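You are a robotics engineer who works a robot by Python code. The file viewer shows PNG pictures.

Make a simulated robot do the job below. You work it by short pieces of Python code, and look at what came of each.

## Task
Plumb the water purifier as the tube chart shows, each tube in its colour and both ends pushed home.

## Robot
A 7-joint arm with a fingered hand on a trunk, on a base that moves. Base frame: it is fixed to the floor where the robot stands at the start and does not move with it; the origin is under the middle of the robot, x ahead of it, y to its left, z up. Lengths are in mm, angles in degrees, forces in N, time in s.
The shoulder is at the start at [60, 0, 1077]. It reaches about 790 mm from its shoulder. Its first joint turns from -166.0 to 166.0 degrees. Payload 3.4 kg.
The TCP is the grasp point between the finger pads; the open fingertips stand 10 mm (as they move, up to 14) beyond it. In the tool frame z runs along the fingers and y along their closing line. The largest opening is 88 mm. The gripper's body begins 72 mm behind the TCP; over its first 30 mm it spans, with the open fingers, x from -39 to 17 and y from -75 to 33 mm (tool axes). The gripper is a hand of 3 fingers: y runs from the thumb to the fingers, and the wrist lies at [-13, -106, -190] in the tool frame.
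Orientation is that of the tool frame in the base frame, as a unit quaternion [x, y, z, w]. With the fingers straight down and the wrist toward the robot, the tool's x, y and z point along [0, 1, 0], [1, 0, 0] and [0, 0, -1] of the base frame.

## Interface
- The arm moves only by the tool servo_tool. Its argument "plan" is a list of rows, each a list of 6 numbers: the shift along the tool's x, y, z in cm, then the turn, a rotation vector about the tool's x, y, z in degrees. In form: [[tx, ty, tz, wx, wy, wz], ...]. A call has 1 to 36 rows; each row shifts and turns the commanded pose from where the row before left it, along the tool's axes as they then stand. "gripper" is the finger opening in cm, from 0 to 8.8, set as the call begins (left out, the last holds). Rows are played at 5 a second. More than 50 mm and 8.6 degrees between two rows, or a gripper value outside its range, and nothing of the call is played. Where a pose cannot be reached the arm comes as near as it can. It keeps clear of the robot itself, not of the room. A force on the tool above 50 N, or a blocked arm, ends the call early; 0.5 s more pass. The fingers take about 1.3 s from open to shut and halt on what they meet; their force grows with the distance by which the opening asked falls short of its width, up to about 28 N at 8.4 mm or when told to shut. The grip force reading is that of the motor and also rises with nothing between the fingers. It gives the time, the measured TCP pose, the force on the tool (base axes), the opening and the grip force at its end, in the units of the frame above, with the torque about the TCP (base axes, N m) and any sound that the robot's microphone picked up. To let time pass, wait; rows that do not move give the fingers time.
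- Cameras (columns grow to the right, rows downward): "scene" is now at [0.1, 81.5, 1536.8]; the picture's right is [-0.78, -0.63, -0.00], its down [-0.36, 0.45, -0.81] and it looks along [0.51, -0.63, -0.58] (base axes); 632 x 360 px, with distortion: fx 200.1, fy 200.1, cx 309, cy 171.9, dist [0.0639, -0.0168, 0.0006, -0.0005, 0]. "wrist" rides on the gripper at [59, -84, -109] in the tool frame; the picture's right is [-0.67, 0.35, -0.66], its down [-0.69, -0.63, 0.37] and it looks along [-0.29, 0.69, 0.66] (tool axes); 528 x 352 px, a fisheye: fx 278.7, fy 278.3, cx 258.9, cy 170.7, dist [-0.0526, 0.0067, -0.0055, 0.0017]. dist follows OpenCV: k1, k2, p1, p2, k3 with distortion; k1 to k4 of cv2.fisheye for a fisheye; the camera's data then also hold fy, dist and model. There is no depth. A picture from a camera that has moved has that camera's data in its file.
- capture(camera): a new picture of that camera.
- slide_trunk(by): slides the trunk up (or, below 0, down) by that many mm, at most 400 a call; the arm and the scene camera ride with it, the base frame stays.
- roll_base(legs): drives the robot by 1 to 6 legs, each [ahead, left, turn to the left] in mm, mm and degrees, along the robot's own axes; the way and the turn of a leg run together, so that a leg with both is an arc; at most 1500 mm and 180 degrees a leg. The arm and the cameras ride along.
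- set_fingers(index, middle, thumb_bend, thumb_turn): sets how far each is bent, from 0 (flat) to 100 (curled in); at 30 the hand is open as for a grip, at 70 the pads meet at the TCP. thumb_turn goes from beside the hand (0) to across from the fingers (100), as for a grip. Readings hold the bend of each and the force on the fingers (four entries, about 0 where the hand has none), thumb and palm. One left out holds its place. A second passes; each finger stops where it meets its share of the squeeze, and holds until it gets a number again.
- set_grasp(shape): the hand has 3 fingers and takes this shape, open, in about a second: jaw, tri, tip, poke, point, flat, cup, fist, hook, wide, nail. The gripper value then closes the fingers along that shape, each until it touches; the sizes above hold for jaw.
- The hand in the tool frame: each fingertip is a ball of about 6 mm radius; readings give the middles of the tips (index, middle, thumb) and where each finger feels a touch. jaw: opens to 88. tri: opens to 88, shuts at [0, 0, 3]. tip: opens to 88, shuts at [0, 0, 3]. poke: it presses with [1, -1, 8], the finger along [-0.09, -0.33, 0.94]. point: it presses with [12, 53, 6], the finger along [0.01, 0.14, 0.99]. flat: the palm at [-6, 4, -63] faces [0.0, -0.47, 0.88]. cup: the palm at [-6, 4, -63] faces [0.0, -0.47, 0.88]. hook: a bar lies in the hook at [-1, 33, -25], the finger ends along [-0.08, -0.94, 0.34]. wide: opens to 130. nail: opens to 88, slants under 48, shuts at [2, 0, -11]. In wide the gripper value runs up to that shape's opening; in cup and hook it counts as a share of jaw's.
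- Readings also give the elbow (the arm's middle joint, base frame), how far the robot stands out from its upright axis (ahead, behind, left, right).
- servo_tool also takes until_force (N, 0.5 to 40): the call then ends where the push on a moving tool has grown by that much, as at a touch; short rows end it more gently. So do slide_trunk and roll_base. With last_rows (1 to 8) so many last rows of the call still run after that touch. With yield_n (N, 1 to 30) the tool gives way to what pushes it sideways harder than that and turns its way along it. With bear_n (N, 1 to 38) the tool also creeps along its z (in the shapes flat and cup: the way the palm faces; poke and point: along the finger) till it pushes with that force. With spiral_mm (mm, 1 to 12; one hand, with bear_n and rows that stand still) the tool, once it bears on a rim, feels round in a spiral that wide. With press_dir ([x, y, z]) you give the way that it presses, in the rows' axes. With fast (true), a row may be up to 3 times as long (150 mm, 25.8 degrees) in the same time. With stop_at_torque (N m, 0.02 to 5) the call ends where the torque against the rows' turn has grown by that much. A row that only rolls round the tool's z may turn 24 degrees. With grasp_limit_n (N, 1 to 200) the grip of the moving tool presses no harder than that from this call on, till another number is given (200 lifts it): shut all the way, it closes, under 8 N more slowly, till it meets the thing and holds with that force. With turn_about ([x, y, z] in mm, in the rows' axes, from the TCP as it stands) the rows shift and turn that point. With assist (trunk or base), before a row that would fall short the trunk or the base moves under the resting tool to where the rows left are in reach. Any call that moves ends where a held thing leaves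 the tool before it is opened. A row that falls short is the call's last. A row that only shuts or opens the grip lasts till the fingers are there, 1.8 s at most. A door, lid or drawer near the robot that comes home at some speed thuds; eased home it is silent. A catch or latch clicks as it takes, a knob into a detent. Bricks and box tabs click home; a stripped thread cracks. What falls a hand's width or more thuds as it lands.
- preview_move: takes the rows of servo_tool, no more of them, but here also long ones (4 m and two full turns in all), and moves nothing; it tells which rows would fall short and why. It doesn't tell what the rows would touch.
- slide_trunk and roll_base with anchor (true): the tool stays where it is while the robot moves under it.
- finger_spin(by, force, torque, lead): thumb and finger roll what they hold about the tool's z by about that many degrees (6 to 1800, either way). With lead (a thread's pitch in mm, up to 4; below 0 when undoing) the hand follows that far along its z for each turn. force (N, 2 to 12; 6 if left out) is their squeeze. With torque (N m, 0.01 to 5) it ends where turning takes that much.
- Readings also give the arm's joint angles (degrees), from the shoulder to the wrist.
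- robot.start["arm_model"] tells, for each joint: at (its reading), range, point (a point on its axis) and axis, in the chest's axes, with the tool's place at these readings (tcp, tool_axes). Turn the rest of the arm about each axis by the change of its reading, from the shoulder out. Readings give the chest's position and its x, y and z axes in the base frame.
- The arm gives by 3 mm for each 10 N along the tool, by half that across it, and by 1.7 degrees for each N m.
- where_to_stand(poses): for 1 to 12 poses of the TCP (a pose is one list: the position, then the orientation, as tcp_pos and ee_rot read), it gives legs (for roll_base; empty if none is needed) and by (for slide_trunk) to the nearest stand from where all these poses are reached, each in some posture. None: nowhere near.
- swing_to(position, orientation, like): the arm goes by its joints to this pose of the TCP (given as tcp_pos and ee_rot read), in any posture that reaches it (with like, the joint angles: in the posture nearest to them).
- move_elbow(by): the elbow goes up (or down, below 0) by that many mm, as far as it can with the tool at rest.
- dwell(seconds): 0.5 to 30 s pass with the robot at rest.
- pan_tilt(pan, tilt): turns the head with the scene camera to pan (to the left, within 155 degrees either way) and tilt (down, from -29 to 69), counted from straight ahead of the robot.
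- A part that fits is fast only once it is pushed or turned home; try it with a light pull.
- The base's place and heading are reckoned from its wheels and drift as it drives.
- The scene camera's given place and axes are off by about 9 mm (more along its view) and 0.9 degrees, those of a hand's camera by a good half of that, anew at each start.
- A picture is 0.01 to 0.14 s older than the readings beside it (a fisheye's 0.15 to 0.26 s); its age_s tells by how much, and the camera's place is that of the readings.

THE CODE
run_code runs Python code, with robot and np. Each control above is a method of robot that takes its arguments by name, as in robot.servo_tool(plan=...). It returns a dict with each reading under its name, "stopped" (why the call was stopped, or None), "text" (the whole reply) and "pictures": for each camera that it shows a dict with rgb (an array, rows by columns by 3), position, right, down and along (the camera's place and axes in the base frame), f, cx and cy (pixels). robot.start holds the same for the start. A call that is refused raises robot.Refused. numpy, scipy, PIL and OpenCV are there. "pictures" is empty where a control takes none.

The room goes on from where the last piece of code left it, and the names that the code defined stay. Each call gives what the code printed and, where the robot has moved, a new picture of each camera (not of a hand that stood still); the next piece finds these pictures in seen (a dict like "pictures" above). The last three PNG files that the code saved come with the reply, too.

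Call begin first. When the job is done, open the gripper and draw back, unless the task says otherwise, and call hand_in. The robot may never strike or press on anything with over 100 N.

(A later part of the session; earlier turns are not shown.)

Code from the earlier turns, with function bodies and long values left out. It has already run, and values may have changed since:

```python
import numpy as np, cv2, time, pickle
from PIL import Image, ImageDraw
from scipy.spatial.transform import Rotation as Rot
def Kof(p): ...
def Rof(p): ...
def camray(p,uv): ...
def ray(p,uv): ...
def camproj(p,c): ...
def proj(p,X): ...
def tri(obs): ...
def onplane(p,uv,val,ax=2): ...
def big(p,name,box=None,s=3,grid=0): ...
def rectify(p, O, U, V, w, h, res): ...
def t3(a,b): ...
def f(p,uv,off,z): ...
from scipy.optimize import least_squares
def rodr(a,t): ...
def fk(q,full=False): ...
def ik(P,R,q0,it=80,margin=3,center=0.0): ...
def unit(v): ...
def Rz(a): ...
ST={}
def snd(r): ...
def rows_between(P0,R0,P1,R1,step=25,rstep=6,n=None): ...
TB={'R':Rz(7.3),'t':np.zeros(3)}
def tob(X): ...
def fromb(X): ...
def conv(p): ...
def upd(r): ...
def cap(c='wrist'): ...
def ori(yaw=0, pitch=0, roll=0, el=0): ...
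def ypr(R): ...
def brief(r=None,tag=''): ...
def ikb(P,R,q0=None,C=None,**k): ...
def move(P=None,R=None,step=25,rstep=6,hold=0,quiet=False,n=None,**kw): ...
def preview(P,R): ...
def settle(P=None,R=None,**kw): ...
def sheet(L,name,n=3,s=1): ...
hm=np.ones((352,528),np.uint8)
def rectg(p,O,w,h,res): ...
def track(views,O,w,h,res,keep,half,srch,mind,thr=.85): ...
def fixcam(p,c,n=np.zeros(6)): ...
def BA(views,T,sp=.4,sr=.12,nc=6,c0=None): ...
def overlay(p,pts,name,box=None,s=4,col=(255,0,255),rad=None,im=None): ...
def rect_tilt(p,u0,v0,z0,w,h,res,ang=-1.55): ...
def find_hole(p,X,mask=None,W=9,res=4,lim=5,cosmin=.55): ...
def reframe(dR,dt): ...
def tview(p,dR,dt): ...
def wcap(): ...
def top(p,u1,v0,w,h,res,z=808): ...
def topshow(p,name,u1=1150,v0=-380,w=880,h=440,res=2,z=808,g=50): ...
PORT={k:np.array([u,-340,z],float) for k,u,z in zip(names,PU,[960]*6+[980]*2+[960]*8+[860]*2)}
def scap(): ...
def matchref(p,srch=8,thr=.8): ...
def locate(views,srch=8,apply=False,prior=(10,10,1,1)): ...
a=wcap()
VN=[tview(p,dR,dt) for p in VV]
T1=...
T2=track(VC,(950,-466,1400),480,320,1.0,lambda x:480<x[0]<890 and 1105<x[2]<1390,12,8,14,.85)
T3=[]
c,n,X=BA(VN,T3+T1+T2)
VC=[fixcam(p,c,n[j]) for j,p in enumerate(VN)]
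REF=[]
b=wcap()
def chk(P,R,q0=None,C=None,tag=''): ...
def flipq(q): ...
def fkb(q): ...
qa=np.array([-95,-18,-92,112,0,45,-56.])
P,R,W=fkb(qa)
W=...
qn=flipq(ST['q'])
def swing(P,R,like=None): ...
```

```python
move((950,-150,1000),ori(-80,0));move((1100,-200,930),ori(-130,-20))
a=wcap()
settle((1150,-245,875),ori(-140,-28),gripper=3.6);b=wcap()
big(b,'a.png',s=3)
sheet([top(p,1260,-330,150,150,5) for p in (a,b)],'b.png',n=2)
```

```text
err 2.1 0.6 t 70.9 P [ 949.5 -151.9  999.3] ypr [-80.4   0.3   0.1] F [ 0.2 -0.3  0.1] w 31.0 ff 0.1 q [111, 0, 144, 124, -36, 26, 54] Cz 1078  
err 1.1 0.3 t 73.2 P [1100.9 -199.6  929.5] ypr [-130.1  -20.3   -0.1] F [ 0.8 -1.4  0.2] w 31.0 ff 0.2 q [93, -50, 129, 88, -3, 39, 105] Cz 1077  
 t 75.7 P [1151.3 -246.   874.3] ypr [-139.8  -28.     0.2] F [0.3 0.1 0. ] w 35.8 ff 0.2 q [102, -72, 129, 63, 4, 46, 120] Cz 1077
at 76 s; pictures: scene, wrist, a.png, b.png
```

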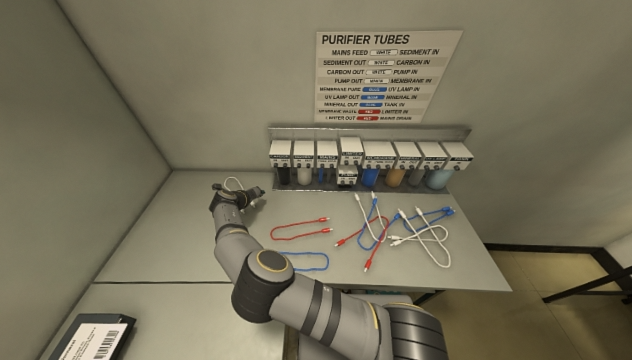

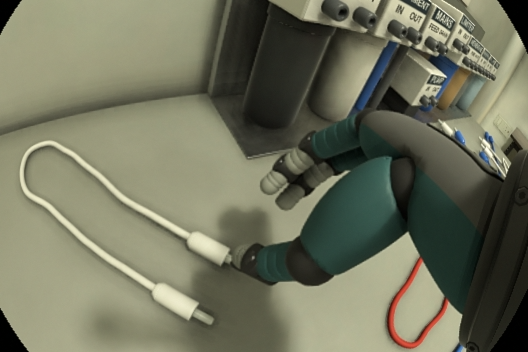

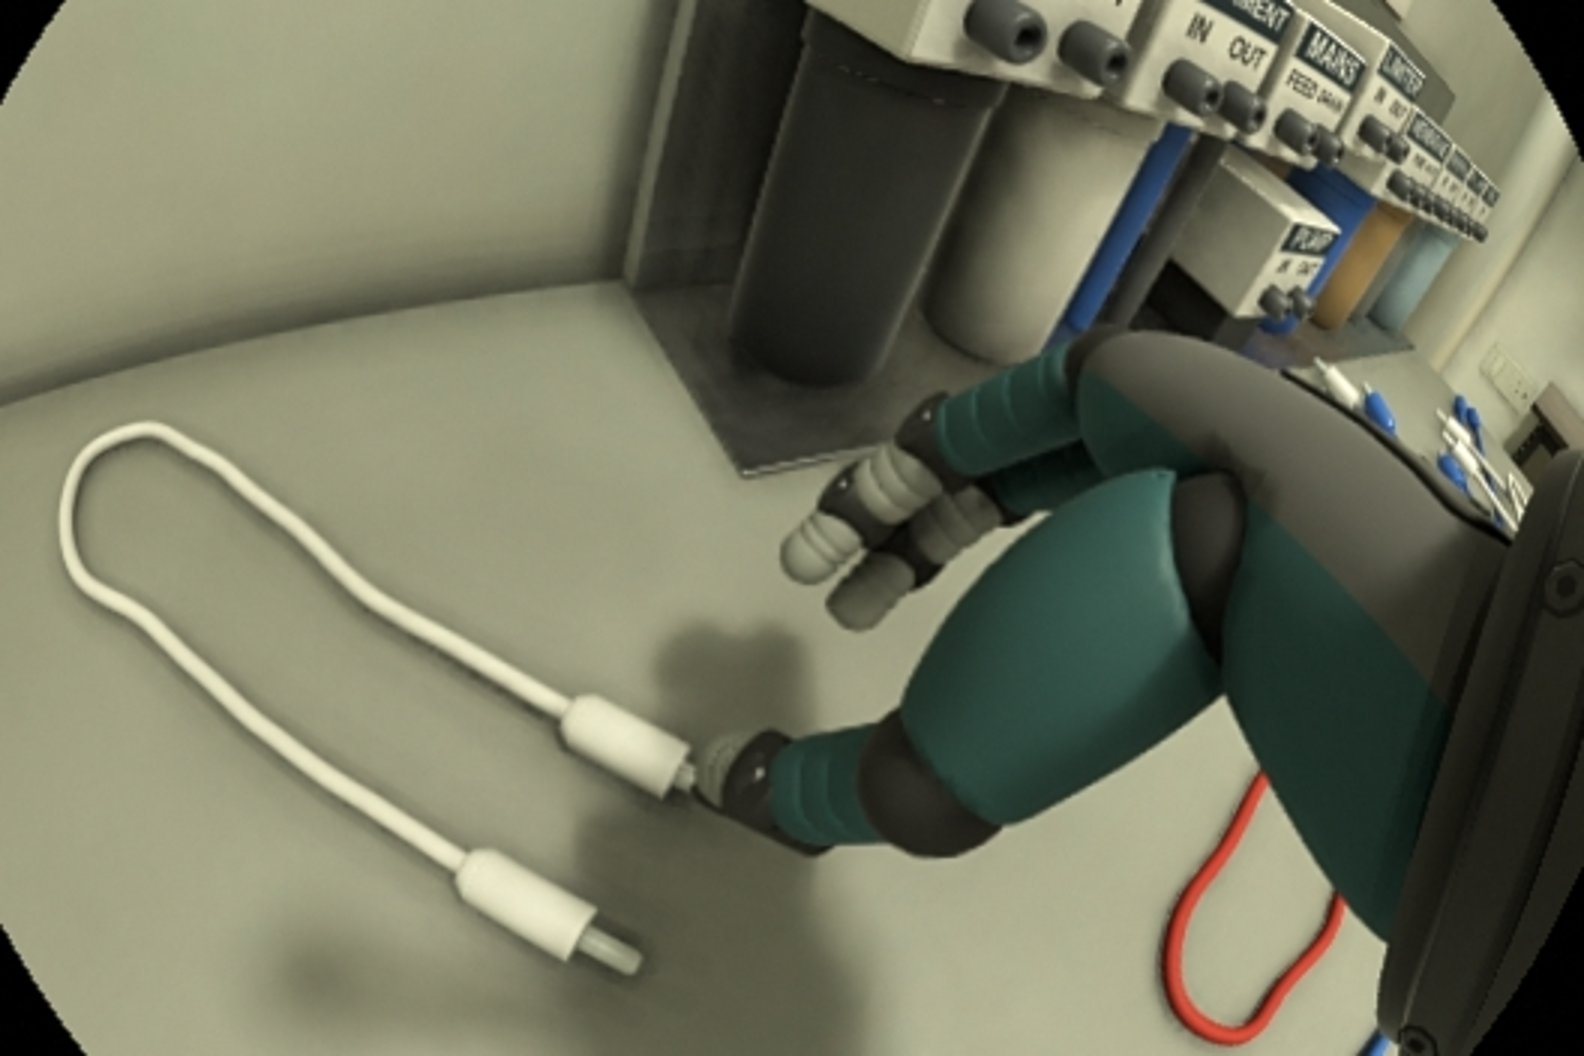

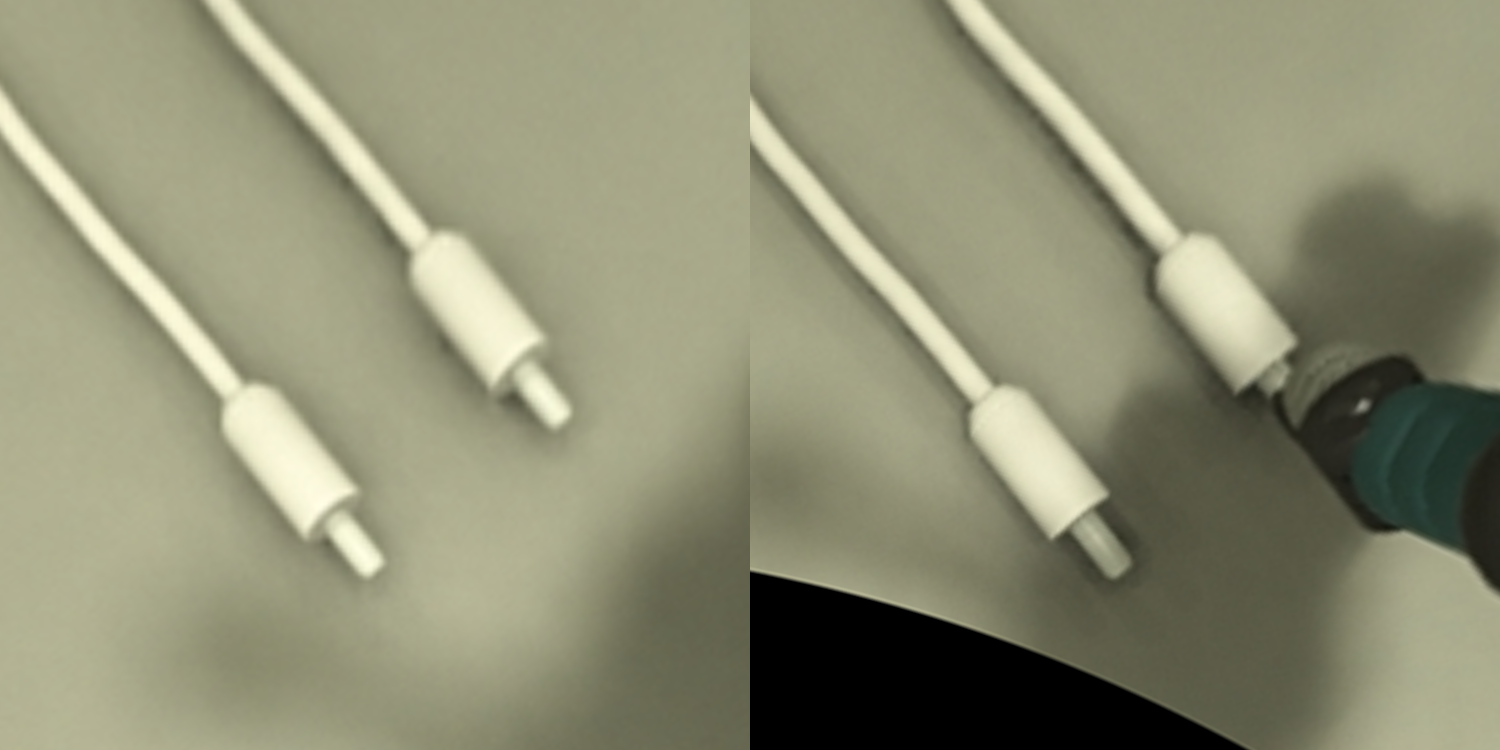

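```python
from scipy.ndimage import map_coordinates
DIM=dict(R=7.6,r=3.1,Ls=14.,L=27.)
def plug_pts(S,a,cam,D=None,tube=True):
    D=D or DIM;d=unit(S-cam);n=unit(np.cross(a,d));m=unit(np.cross(a,n))
    if m@d>0:m=-m
    P=[];N=[];K=[]
    for sg in(1,-1):
        for s in np.linspace(-D['L']+1.5,-1.5,10):P.append(S+a*s+sg*n*D['R']);N.append(sg*n);K.append(0)
        s0=2+max(0,(d@a)/np.sqrt(1-min((d@a)**2,.95)))*D['R']
        for s in np.linspace(min(s0,9),D['Ls']-2,5):P.append(S+a*s+sg*n*D['r']);N.append(sg*n);K.append(1)
    for t in np.radians([-70,-55,-40,40,55,70]):P.append(S+D['R']*(np.cos(t)*m+np.sin(t)*n));N.append(a);K.append(2)
    sg=1 if d@a>0 else -1
    for t in np.radians([-25,0,25]):P.append(S+a*D['Ls']+(D['r']-.5)*(sg*np.cos(t)*m+np.sin(t)*n));N.append(a);K.append(3)
    return np.array(P),np.array(N),np.array(K)
def edge_search(p,P,N,w,mask=None):
    u=proj(p,P);du=proj(p,P+N*.5)-u;sc=np.linalg.norm(du,axis=1)/.5
    return u,du/np.linalg.norm(du,axis=1)[:,None],sc
def fit_plug(views,S,a,prior=None,masks=None,widths=(3,2,1.2,1.0),freedim=False,gmin=5,verbose=True):
    S=np.array(S,float);a=unit(a);D=dict(DIM)
    ims=[cv2.GaussianBlur(p['rgb'].astype(np.float32),(0,0),.6) for p in views]
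    for w in widths:
        obs=[]
        for k,(p,im) in enumerate(zip(views,ims)):
            P,N,K=plug_pts(S,a,p['position'],D);u=proj(p,P)
            ax=unit(proj(p,S+a)-proj(p,S));nr=np.array([-ax[1],ax[0]]);sc=p['f']/np.linalg.norm(S-p['position'])
            dirs=np.where((K<2)[:,None],nr[None]*np.sign((proj(p,P+N)-u)@nr)[:,None],ax[None])
            t=np.arange(-w*sc-1,w*sc+1.01,.2);xy=u[:,None]+t[None,:,None]*dirs[:,None]
            smp=lambda o:np.stack([map_coordinates(im[...,c],[xy[...,1]+o*dirs[:,None,1],xy[...,0]+o*dirs[:,None,0]],order=1,mode='nearest') for c in range(3)],-1)
            g=np.linalg.norm(smp(.5)-smp(-.5),axis=-1)/1.7
            pk=np.zeros_like(g,bool);pk[:,1:-1]=(g[:,1:-1]>=g[:,:-2])&(g[:,1:-1]>=g[:,2:])
            sco=np.where(pk,np.minimum(g,25)*np.exp(-.5*(t/(w*sc*.8+.5))**2),0);i=sco.argmax(1);gg=g[np.arange(len(i)),i]
            ok=(sco.max(1)>0)&(gg>gmin)&(u[:,0]>2)&(u[:,0]<im.shape[1]-3)&(u[:,1]>2)&(u[:,1]<im.shape[0]-3)
            if masks is not None and masks[k] is not None:
                ok&=masks[k][np.clip(u[:,1].round().astype(int),0,im.shape[0]-1),np.clip(u[:,0].round().astype(int),0,im.shape[1]-1)]>0
            obs.append((u+t[i][:,None]*dirs,dirs,ok,K))
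        e1=unit(np.cross(a,[0,0,1.] if abs(a[2])<.9 else [1.,0,0]));e2=np.cross(a,e1)
        def un(z):
            DD=dict(D)
            if freedim:DD.update(R=D['R']+z[5],r=D['r']+z[6],Ls=D['Ls']+z[7])
            return S+z[:3],unit(a+np.radians(z[3])*e1+np.radians(z[4])*e2),DD
        def res(z):
            S_,a_,DD=un(z);r=[]
            for p,(uv,dirs,ok,K) in zip(views,obs):
                P,_,_=plug_pts(S_,a_,p['position'],DD);x=((proj(p,P)-uv)*dirs).sum(1)[ok]/.5;r.append(np.sign(x)*np.sqrt(2*np.log1p(x*x/2)))
            r.append(z[:5]/20)
            if prior is not None:r.append(np.atleast_1d(prior(S_,a_)))
            return np.concatenate(r)
        s=least_squares(res,np.zeros(8 if freedim else 5));S,a,D=un(s.x)
    if verbose:print('fit S',S.round(2),'a',a.round(3).tolist(),'n',[np.bincount(o[3][o[2]],minlength=4).tolist() for o in obs],'rms %.2f'%np.sqrt(np.mean(s.fun**2)),D if freedim else '')
    ST['obs']=obs
    return S,a
def draw_plug(p,S,a,half=50,s=6,extra=(),obs=None):
    c=proj(p,S-a*8);box=(int(c[0]-half),int(c[1]-half),int(c[0]+half),int(c[1]+half))
    im=Image.fromarray(p['rgb']).crop(box).resize((2*half*s,2*half*s),Image.BICUBIC);d=ImageDraw.Draw(im)
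    T=lambda u:(u+.5-box[:2])*s
    for u in T(proj(p,plug_pts(S,a,p['position'])[0])):d.ellipse([u[0]-1.5,u[1]-1.5,u[0]+1.5,u[1]+1.5],fill=(255,0,255))
    for X_ in extra:
        u=T(proj(p,np.array(X_,float)));d.line([u[0]-5,u[1],u[0]+5,u[1]],fill=(0,255,255));d.line([u[0],u[1]-5,u[0],u[1]+5],fill=(0,255,255))
    return np.array(im)
def avec(psi,el=0): return np.array([np.sin(np.radians(psi))*np.cos(np.radians(el)),-np.cos(np.radians(psi))*np.cos(np.radians(el)),np.sin(np.radians(el))])
def apsi(a): return np.degrees(np.arctan2(a[0],-a[1])),np.degrees(np.arcsin(a[2]))
S_,a_=fit_plug([a,b],(1193.5,-227.5,808),avec(-143),freedim=True);print(apsi(a_))
S1_,a1_=fit_plug([a,b],(1156.5,-257,808),avec(-143),masks=[None,hm]);print(apsi(a1_))
sheet([draw_plug(p,S_,a_) for p in(a,b)]+[draw_plug(p,S1_,a1_) for p in(a,b)],'a.png',n=2)
```

```text
fit S [1193.08 -226.22  805.95] a [-0.586, 0.791, 0.177] n [[20, 10, 6, 3], [20, 10, 6, 3]] rms 0.51 {'R': np.float64(7.145415769557), 'r': np.float64(2.932386187267148), 'Ls': np.float64(12.629578434800564), 'L': 27.0}
(np.float64(-143.46379937891285), np.float64(10.200112831647786))
fit S [1154.55 -257.67  803.02] a [-0.548, 0.818, 0.176] n [[20, 10, 6, 2], [18, 0, 3, 0]] rms 0.95 
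(np.float64(-146.16447570362516), np.float64(10.141008256387336))
at 76 s; pictures: a.png
```

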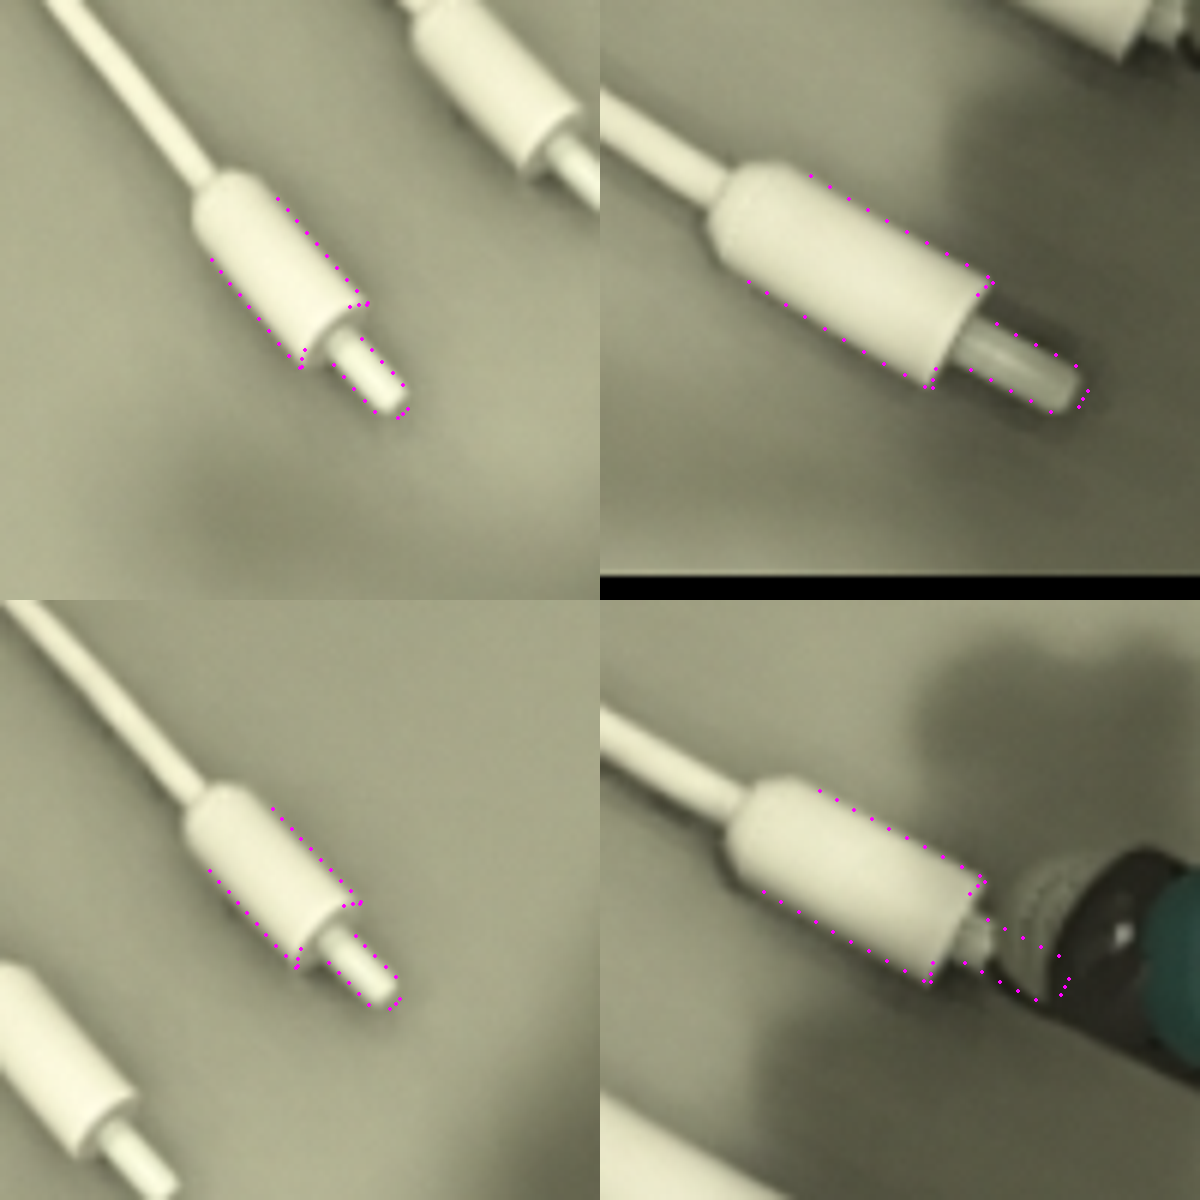

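```python
DIM.update(R=7.1,r=3.0,Ls=13.)
for S0_,ps in [((847,-196,807),-78),((837,-149.5,807),-78)]:
    S_,a_=fit_plug([VC[k] for k in (5,6,7,8,9)],S0_,avec(ps),freedim=True);print(apsi(a_))
sheet([draw_plug(VC[k],S_,a_,half=35) for k in(5,6,7,8,9)],'a.png',n=3)
```

```text
fit S [ 847.16 -195.54  808.12] a [-0.981, -0.169, 0.098] n [[20, 10, 6, 3], [20, 10, 6, 3], [20, 10, 6, 3], [20, 10, 6, 3], [20, 10, 6, 3]] rms 0.70 {'R': np.float64(7.328788472151923), 'r': np.float64(2.7109961078535547), 'Ls': np.float64(12.640689535430992), 'L': 27.0}
(np.float64(-80.20792286379123), np.float64(5.6017499831590545))
fit S [ 836.21 -149.1   808.23] a [-0.97, -0.159, 0.182] n [[18, 10, 6, 3], [20, 10, 6, 3], [20, 10, 6, 3], [20, 10, 6, 3], [20, 10, 6, 3]] rms 0.72 {'R': np.float64(7.370605828920477), 'r': np.float64(2.714140163534978), 'Ls': np.float64(11.991645050260976), 'L': 27.0}
(np.float64(-80.70368342741095), np.float64(10.468158560046763))
at 76 s; pictures: a.png
```

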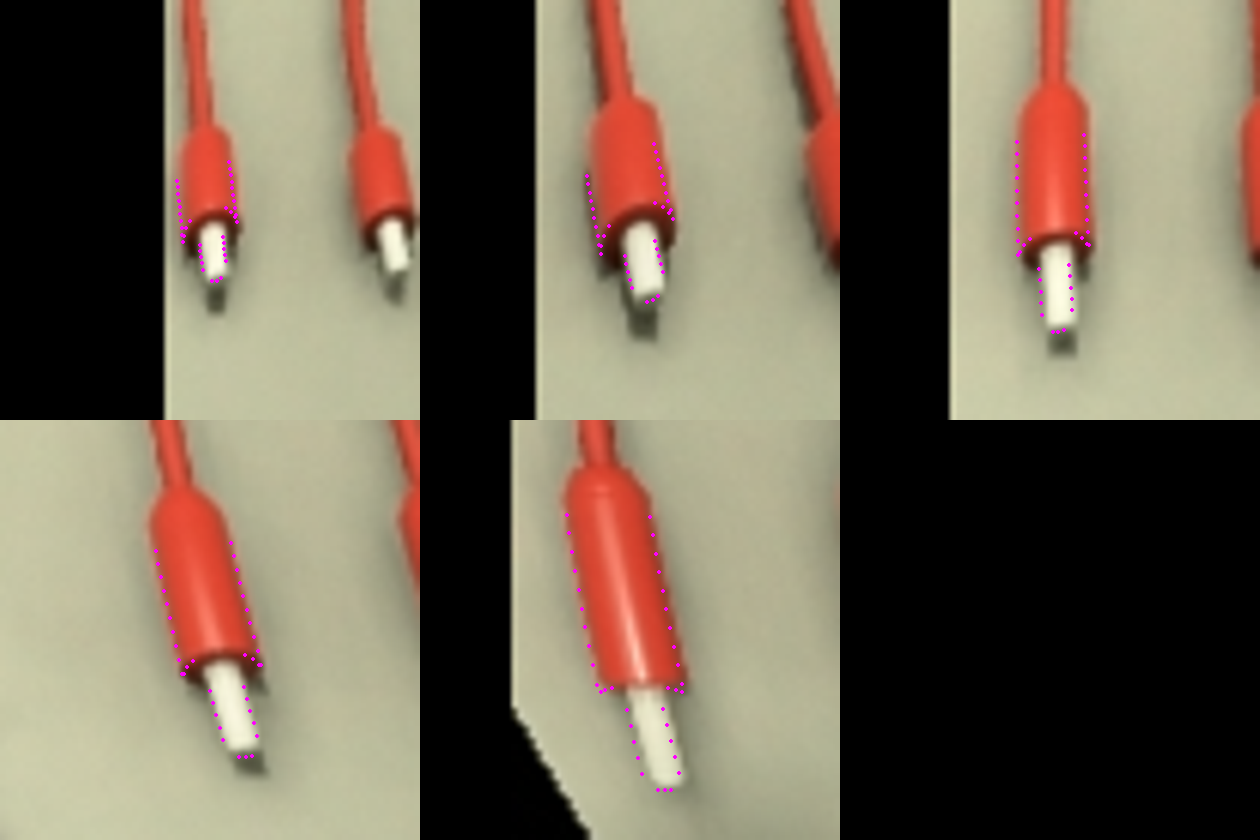

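```python
DIM.update(R=7.1,r=2.85,Ls=12.7,L=26.)
def lying(z=807.,sz=1.,se=3.,el=0): return lambda S,a:[(S[2]-z)/sz,(apsi(a)[1]-el)/se]
S1_,a1_=fit_plug([b],(1156.5,-257,807),avec(-143),masks=[hm],prior=lying(sz=.2,se=1));ps=apsi(a1_)[0];print(ps)
G=S1_-a1_*14
Rg=ori(ps,-25)
print(preview(G+[0,0,6],Rg))
settle(G+[0,0,30],Rg,gripper=3.2);a=wcap()
move(G+[0,0,-2],Rg,step=3,until_force=3,hold=0)
print(ST['r']['text'])
```

```text
fit S [1156.06 -256.46  806.99] a [-0.611, 0.792, 0.0] n [[19, 0, 3, 0]] rms 0.43 
-142.35137426475507
would fall short: row 2 (row 2: joint 2, 3 at its end (1 is at the shoulder); short by 4.0 mm and 0.0 degrees; another posture of the arm reaches the last pose; with assist the robot looks for a place from which the rows are in reach)
fingertips at the last pose, as now bent (base frame): [[1103.0, -441.0, 812.0], [1097.0, -429.0, 807.0], [1143.0, -413.0, 811.0]]
 t 76.8 P [1163.9 -267.   837.1] ypr [-142.6  -25.    -0.3] F [-0.4 -0.3  0. ] w 29.6 ff 0.0 q [115, -82, 139, 36, -3, 60, 124] Cz 1068  
err 10.0 0.5 t 79.3 P [1162.6 -268.3  814.8] ypr [-142.1  -24.7    0.3] F [-0.4 -0.4  0.7] w 29.6 ff 0.2 q [118, -84, 144, 34, -9, 58, 126] Cz 1073 stopped in row 10: the force on the tool changed by as much as was asked; the commanded pose now lies on the row's line, as far along as the tool got ["stopped in row 10: the force on the tool changed by as much as was asked; the commanded pose now lies on the row's line, as far along as the tool got"]
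time: 79.3
tcp_pos: [1120.7, -424.6, 814.1]
ee_rot: [0.842, -0.494, 0.186, 0.106]
force: [-0.5, -0.3, 0.7]
wrist_torque: [-0.02, 0.01, -0.02]
gripper_width: 29.6
finger_force: 0.2
shape: jaw
bend: [55.0, 56.0, 57.0, 100.0]
finger forces: [0.0, 0.7, 0.0, 0.0, 0.0, 0.0]
fingertips: [[5.0, 22.3, 3.2], [-9.3, 22.4, 4.5], [0.0, -21.7, 2.8]]
touch: [-, [-13.0, 20.2, 10.1], -]
joint angles: [117.7, -84.1, 144.4, 34.0, -9.1, 58.3, 126.3]
elbow: [983.0, -61.6, 1071.4]
joints allow a turn about the tool's z of: [0.0, -60.0]
trunk travel left (down, up): [-546.0, 44.0]
robot x, y, heading: [785.0, 166.5, -97.1]
stands out: [573.0, 262.0, 507.0, 263.0]
chest position: [784.9, 167.0, 1072.2]
chest axes: [[-0.1252, -0.9921, 0.0003], [0.9921, -0.1252, -0.0014], [0.0014, 0.0001, 1.0]]
head pan, tilt: [0.1, 45.0]
stopped in row 10: the force on the tool changed by as much as was asked; the commanded pose now lies on the row's line, as far along as the tool got
at 79 s; pictures: scene, wrist
```

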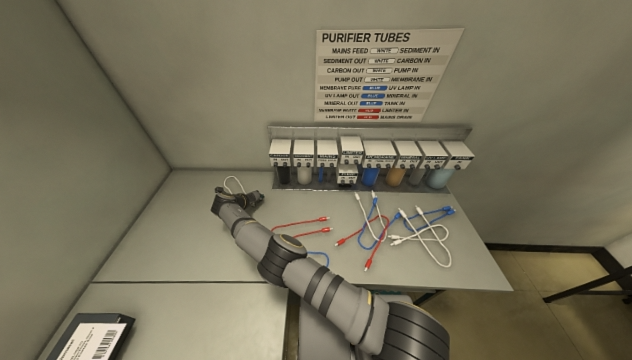

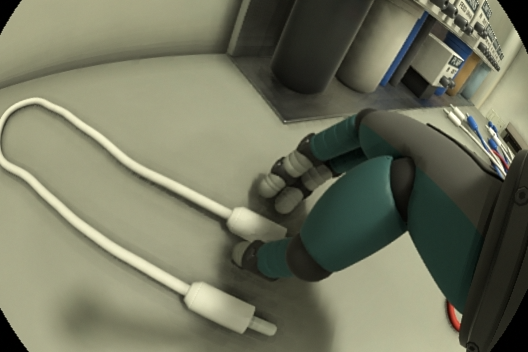

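```python
TB['t'][2]=0.2;upd(ST['r'])
def grip(g,n=5,**kw):
    r=upd(robot.servo_tool(plan=[[0]*6]*n,gripper=g,**kw));brief(r,'grip');print('   tips',r['fingertips'],'ff',r['finger forces'],'touch',r.get('touch'));return r
move(ST['P']+[0,0,1],Rg,quiet=True)
grip(0.0,grasp_limit_n=15);a=wcap()
move(ST['P']+[-12,15,40],Rg,step=10,hold=2);b=wcap();grip(0,1)
sheet([a,b],'a.png',n=2,s=1.8)
```

```text
grip t 81.6 P [1162.3 -267.6  817.8] ypr [-142.7  -25.3   -0. ] F [0.3 0.5 1.9] w 4.4 ff 4.4 q [118, -84, 144, 34, -9, 59, 127] Cz 1072  
   tips [[5.2, 5.6, 4.0], [-8.8, 10.4, 2.6], [0.9, -11.8, 2.6]] ff [4.3, 1.6, 0.0, 0.0, 5.2, 0.0] touch [[4.2, 3.3, 6.2], [-9.8, 6.2, 4.2], [-1.9, -9.1, 5.1]]
err 31.1 0.3 t 82.7 P [1158.8 -262.1  829.5] ypr [-142.6  -25.1   -0.2] F [ 0.4 -0.   0.2] w 0.0 ff 9.0 q [115, -80, 143, 41, -8, 56, 127] Cz 1072 stopped in row 4: the held thing left the tool; the commanded pose is now the measured one ['stopped in row 4: the held thing left the tool; the commanded pose is now the measured one']
grip t 83.3 P [1158.7 -262.1  829.9] ypr [-142.6  -25.3   -0.1] F [-0.1  0.4  0.2] w 0.0 ff 15.2 q [115, -80, 143, 41, -8, 56, 127] Cz 1072  
   tips [[3.4, 1.5, 3.1], [-10.2, 2.5, 1.8], [-2.6, -1.3, 0.6]] ff [0.0, 0.0, 0.0, 0.1, 0.0, 0.1] touch None
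at 83 s; pictures: scene, wrist, a.png
```

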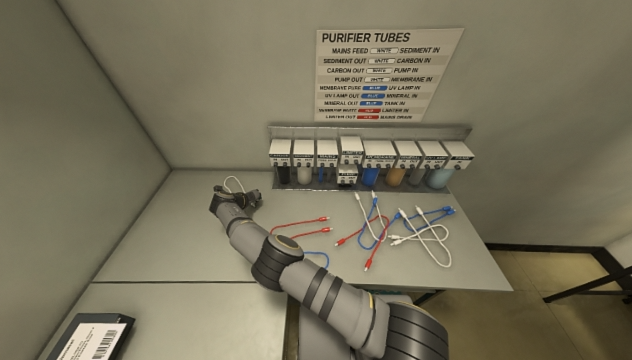

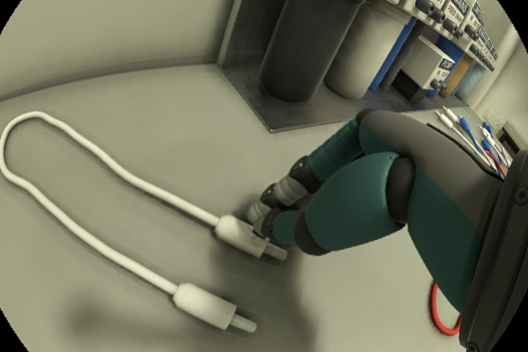

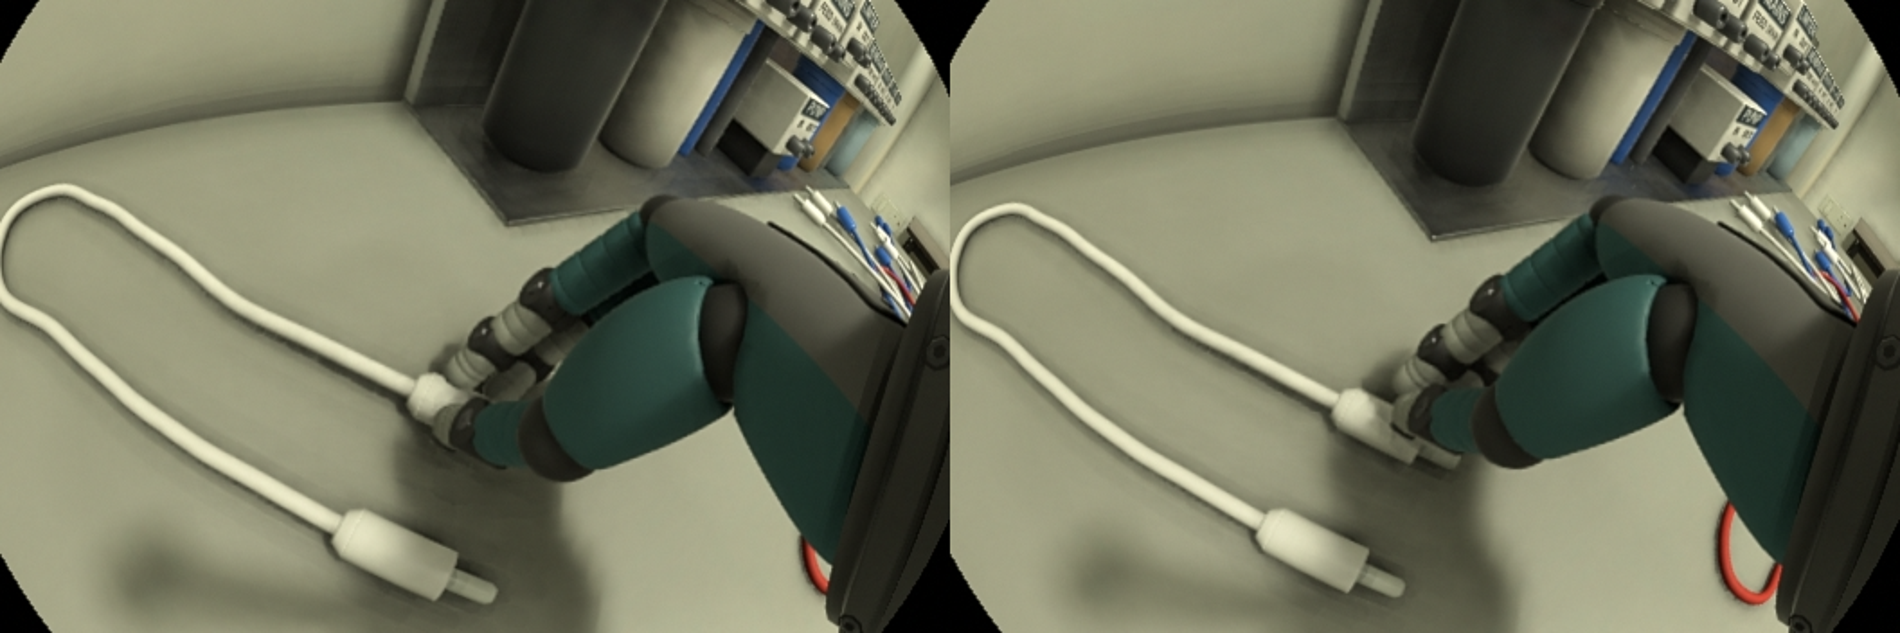

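```python
move(ST['P']+[-8,10,60],Rg,gripper=3.0,hold=2)
r=upd(robot.slide_trunk(by=-50,anchor=True));brief()
a=wcap()
S1_,a1_=fit_plug([a],S1_,a1_,masks=[hm],prior=lying(sz=.2,se=1));ps=apsi(a1_)[0];print(ps)
G=S1_-a1_*17;Rg=ori(ps,-23,-4)
print(preview(G+[0,0,4],Rg))
big(draw_plug(a,S1_,a1_),'a.png',s=1)
```

```text
err 1.6 0.2 t 84.4 P [1151.9 -251.1  889.5] ypr [-142.5  -24.9    0.1] F [-0.2 -0.   0.4] w 26.1 ff 0.1 q [107, -71, 134, 54, 0, 55, 119] Cz 1072  
 t 85.8 P [1151.8 -252.   890. ] ypr [-142.5  -24.9    0.1] F [ 0.2  0.1 -0.3] w 26.2 ff 0.1 q [106, -66, 130, 53, 2, 60, 115] Cz 1023  
fit S [1154.71 -255.7   807.05] a [-0.622, 0.783, 0.002] n [[19, 10, 3, 3]] rms 0.70 
-141.51068538306583
every row is in reach
fingertips at the last pose, as now bent (base frame): [[1108.0, -441.0, 812.0], [1101.0, -430.0, 806.0], [1142.0, -416.0, 807.0]]
at 86 s; pictures: scene, wrist, a.png
```

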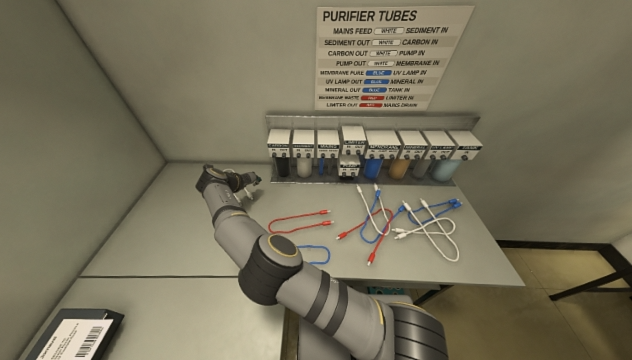

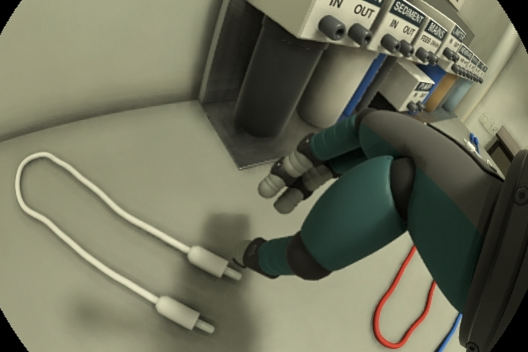

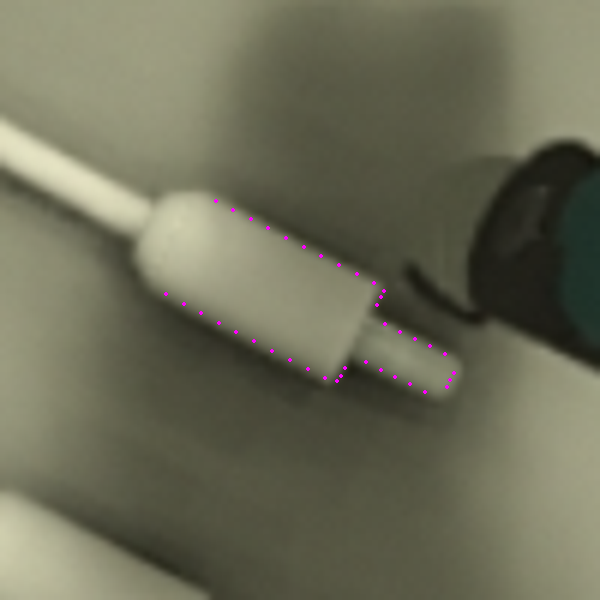

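```python
def tdir(w): return [float(x) for x in ST['R'].T@unit(w)]
settle(G+[0,0,22],Rg,gripper=3.0)
move(G+[0,0,-2],Rg,step=3,until_force=3)
r=grip(None,3) if 0 else upd(robot.servo_tool(plan=[[0]*6]*4,bear_n=4,press_dir=tdir([0,0,-1])));brief(r);print(r['fingertips'],r['finger forces'],r.get('touch'))
grip(0,6,grasp_limit_n=10,bear_n=4,press_dir=tdir([0,0,-1]));a=wcap()
move(ST['P']+[-3,4,16],Rg,step=5,hold=2);b=wcap();grip(0,1)
sheet([a,b],'a.png',n=2,s=1.8)
```

```text
t 87.9 P [1166.9 -268.2  828.8] ypr [-141.6  -23.    -4. ] F [ 0.4 -0.5 -1. ] w 26.2 ff 0.0 q [116, -83, 130, 28, 3, 68, 117] Cz 1023  
err 8.3 0.4 t 90.0 P [1166.2 -267.4  813.1] ypr [-141.1  -22.8   -4.1] F [-0.3 -0.1 -0.1] w 31.1 ff 0.1 q [116, -84, 131, 29, 3, 66, 118] Cz 1023 stopped in row 8: the force on the tool changed by as much as was asked; the commanded pose now lies on the row's line, as far along as the tool got ["stopped in row 8: the force on the tool changed by as much as was asked; the commanded pose now lies on the row's line, as far along as the tool got"]
 t 91.2 P [1165.5 -268.4  812. ] ypr [-141.   -23.1   -4.3] F [-0.7 -0.8  3.9] w 31.0 ff 0.2 q [116, -85, 132, 29, 2, 66, 118] Cz 1023  
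[[5.3, 21.2, 2.9], [-9.3, 20.2, 3.0], [0.5, -21.0, 2.3]] [0.0, 3.8, 0.0, 0.1, 0.0, 0.0] [None, [-13.3, 19.2, 8.7], None]
grip t 93.1 P [1165.3 -269.2  814.2] ypr [-141.1  -23.2   -4.3] F [-0.   0.1  4. ] w 6.4 ff 10.0 q [116, -84, 132, 29, 2, 66, 118] Cz 1023  
   tips [[4.8, 8.7, 4.0], [-9.2, 10.7, 3.5], [-0.7, -11.9, 2.6]] ff [9.1, 3.1, 0.0, 0.0, 11.0, 0.0] touch [[4.9, 4.7, 4.9], [-9.1, 7.4, 4.1], [0.1, -8.1, 4.9]]
err 3.3 0.5 t 94.4 P [1162.7 -264.2  827.1] ypr [-141.4  -22.8   -3.5] F [-0.1  0.5  0.6] w 7.9 ff 7.1 q [113, -80, 131, 36, 3, 64, 117] Cz 1023  
grip t 94.7 P [1162.7 -264.3  827.2] ypr [-141.4  -22.8   -3.5] F [-0.6  0.6  0. ] w 7.9 ff 7.3 q [113, -80, 131, 35, 3, 64, 117] Cz 1023  
   tips [[4.8, 8.7, 4.0], [-9.2, 10.7, 3.5], [0.0, -13.4, 3.1]] ff [5.2, 2.1, 0.1, 0.0, 7.4, 0.1] touch [[3.4, 5.5, 6.0], [-8.5, 5.8, 3.0], [0.2, -9.3, 4.1]]
at 95 s; pictures: scene, wrist, a.png
```

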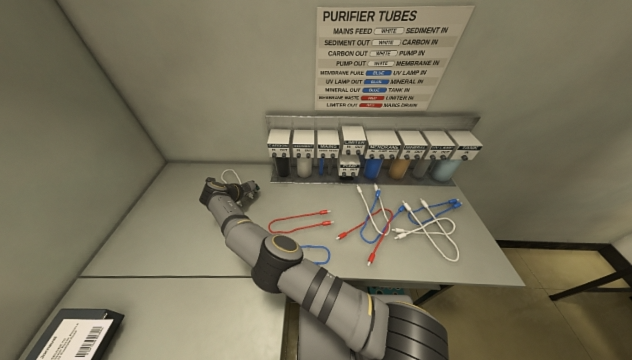

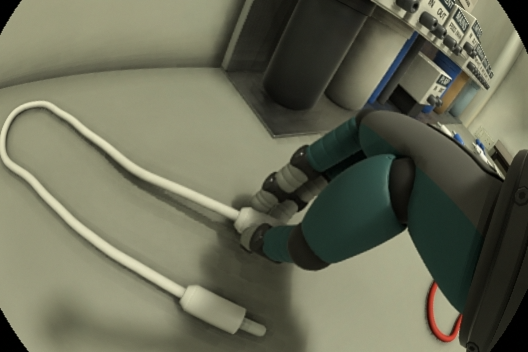

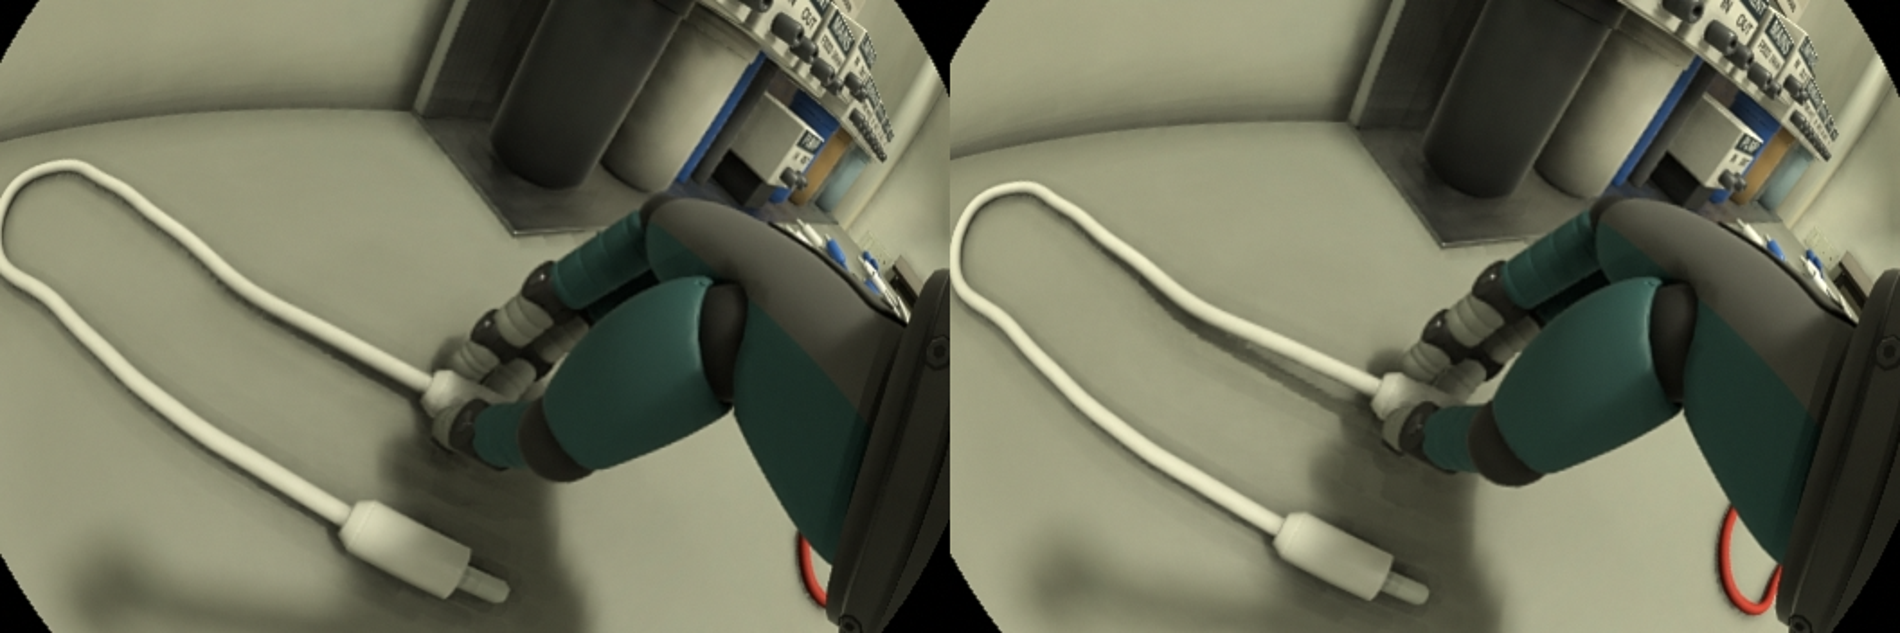

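```python
move((1120,-245,835),ori(-120,-23,-4),step=12);s1=scap()
move((990,-255,830),ori(-90,-23,-4),step=12,hold=2);s2=scap();a=wcap();grip(0,1)
topshow(s2,'a.png',1400,-460,800,520,1.6)
```

```text
err 1.5 0.2 t 96.0 P [1118.8 -245.3  835.9] ypr [-120.2  -23.1   -4. ] F [-0.2 -0.1  0. ] w 6.2 ff 9.7 q [99, -60, 131, 83, -2, 25, 100] Cz 1023  
err 2.2 0.3 t 98.8 P [ 991.2 -254.6  828.3] ypr [-89.9 -22.8  -4.3] F [-0.2 -1.2  0. ] w 6.3 ff 10.0 q [127, -38, 147, 112, -45, -17, 92] Cz 1023  
grip t 99.6 P [ 991.2 -254.7  828.2] ypr [-89.9 -22.8  -4.3] F [0.2 0.1 0. ] w 6.3 ff 10.4 q [127, -38, 147, 112, -45, -17, 92] Cz 1023  
   tips [[5.0, 6.9, 4.0], [-9.3, 9.9, 2.9], [0.2, -11.5, 3.6]] ff [4.8, 3.1, 0.0, 0.0, 8.1, 0.1] touch [[2.9, 4.4, 5.8], [-9.4, 5.5, 2.3], [-0.3, -7.7, 3.3]]
at 100 s; pictures: scene, wrist, a.png
```

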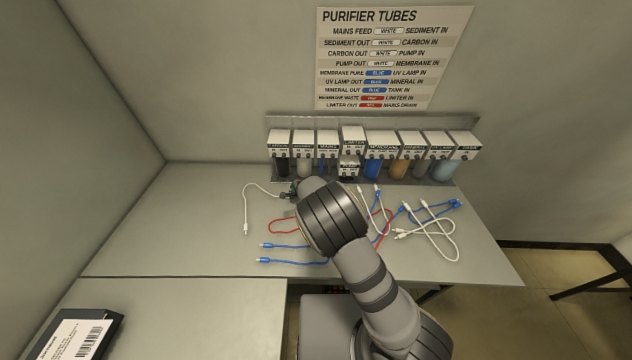

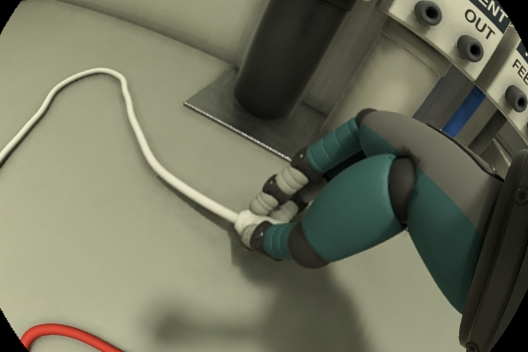

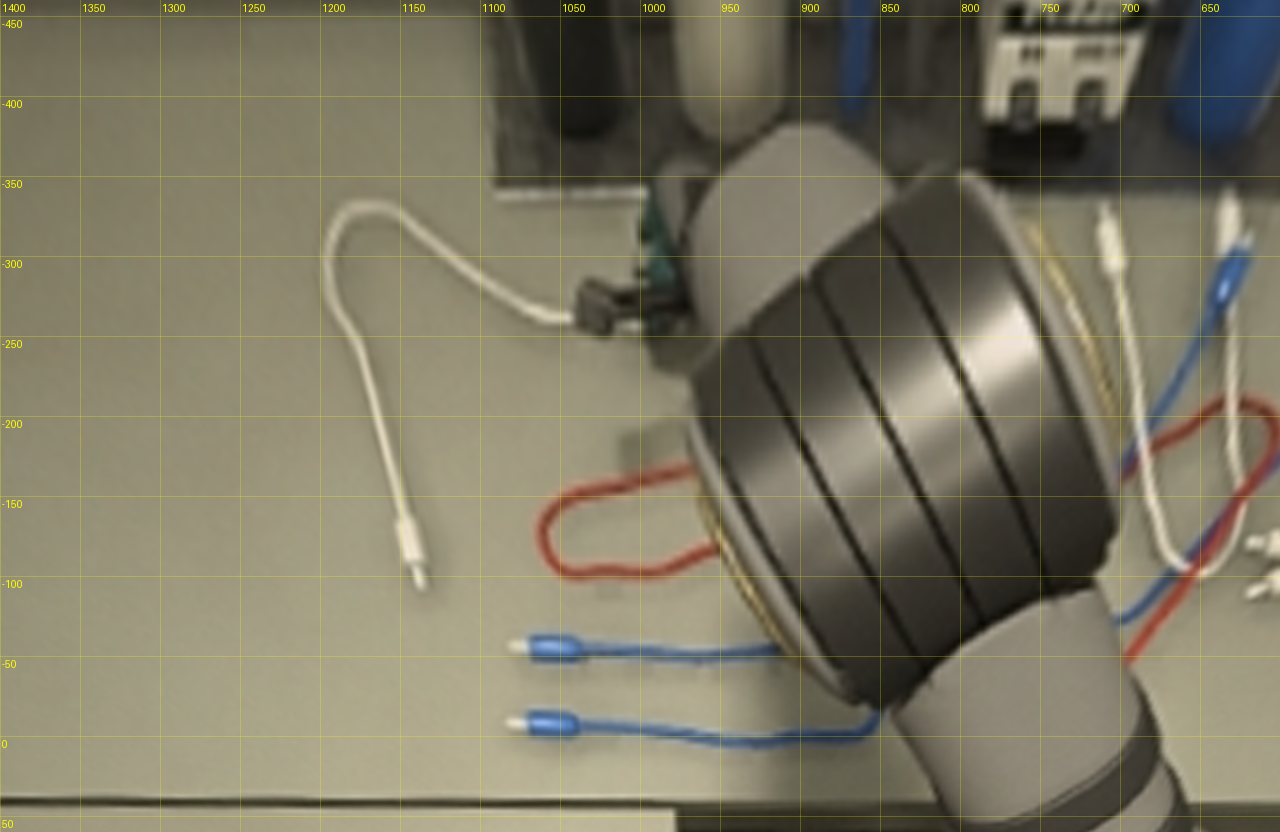

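```python
move((975,-250,822),ori(-95,-23,-4),step=10,quiet=True)
move((975,-250,808),ori(-95,-23,-4),step=3,until_force=2.5)
grip(3.0,4)
move((975,-240,880),ori(-95,-10,0),step=15,hold=2);a=wcap()
move((900,-200,980),ori(-80,0,0),hold=2);b=wcap()
topshow(b,'a.png',1300,-400,500,400,2.5)
```

```text
err 17.0 5.1 t 100.9 P [ 989.1 -254.   830.6] ypr [-89.9 -22.8  -4.3] F [-0.1 -0.5 -0.8] w 0.1 ff 10.0 q [127, -38, 147, 112, -46, -17, 92] Cz 1023 stopped in row 1: the held thing left the tool; the commanded pose is now the measured one ['stopped in row 1: the held thing left the tool; the commanded pose is now the measured one']
err 9.6 1.0 t 103.2 P [ 982.5 -251.   813.8] ypr [-94.  -22.9  -4. ] F [ 0.2 -1.2 -0.2] w 0.1 ff 10.0 q [116, -45, 135, 113, -43, -22, 101] Cz 1023 stopped in row 9: the force on the tool changed by as much as was asked; the commanded pose now lies on the row's line, as far along as the tool got ["stopped in row 9: the force on the tool changed by as much as was asked; the commanded pose now lies on the row's line, as far along as the tool got"]
grip t 104.9 P [ 982.2 -250.9  813.5] ypr [-94.3 -22.9  -4.1] F [0.6 0.2 0.5] w 29.3 ff 0.1 q [116, -45, 135, 113, -42, -22, 102] Cz 1023  
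   tips [[4.8, 21.0, 2.6], [-9.2, 21.3, 2.5], [0.1, -21.6, 2.6]] ff [0.0, 0.3, 0.0, 0.0, 0.1, 0.0] touch [None, [-12.7, 19.8, 9.8], None]
err 2.7 0.4 t 106.5 P [ 973.5 -240.7  877.9] ypr [-95.3 -10.3   0.1] F [ 0.3  0.1 -0.2] w 29.3 ff 0.1 q [99, -44, 115, 108, -115, -23, 171] Cz 1023  
err 1.3 0.3 t 108.4 P [ 901.  -200.   980.8] ypr [-80.1   0.2   0.2] F [-0.8 -0.6 -0.1] w 29.3 ff 0.0 q [78, -34, 83, 116, -127, -38, 152] Cz 1023
at 108 s; pictures: scene, wrist, a.png
```

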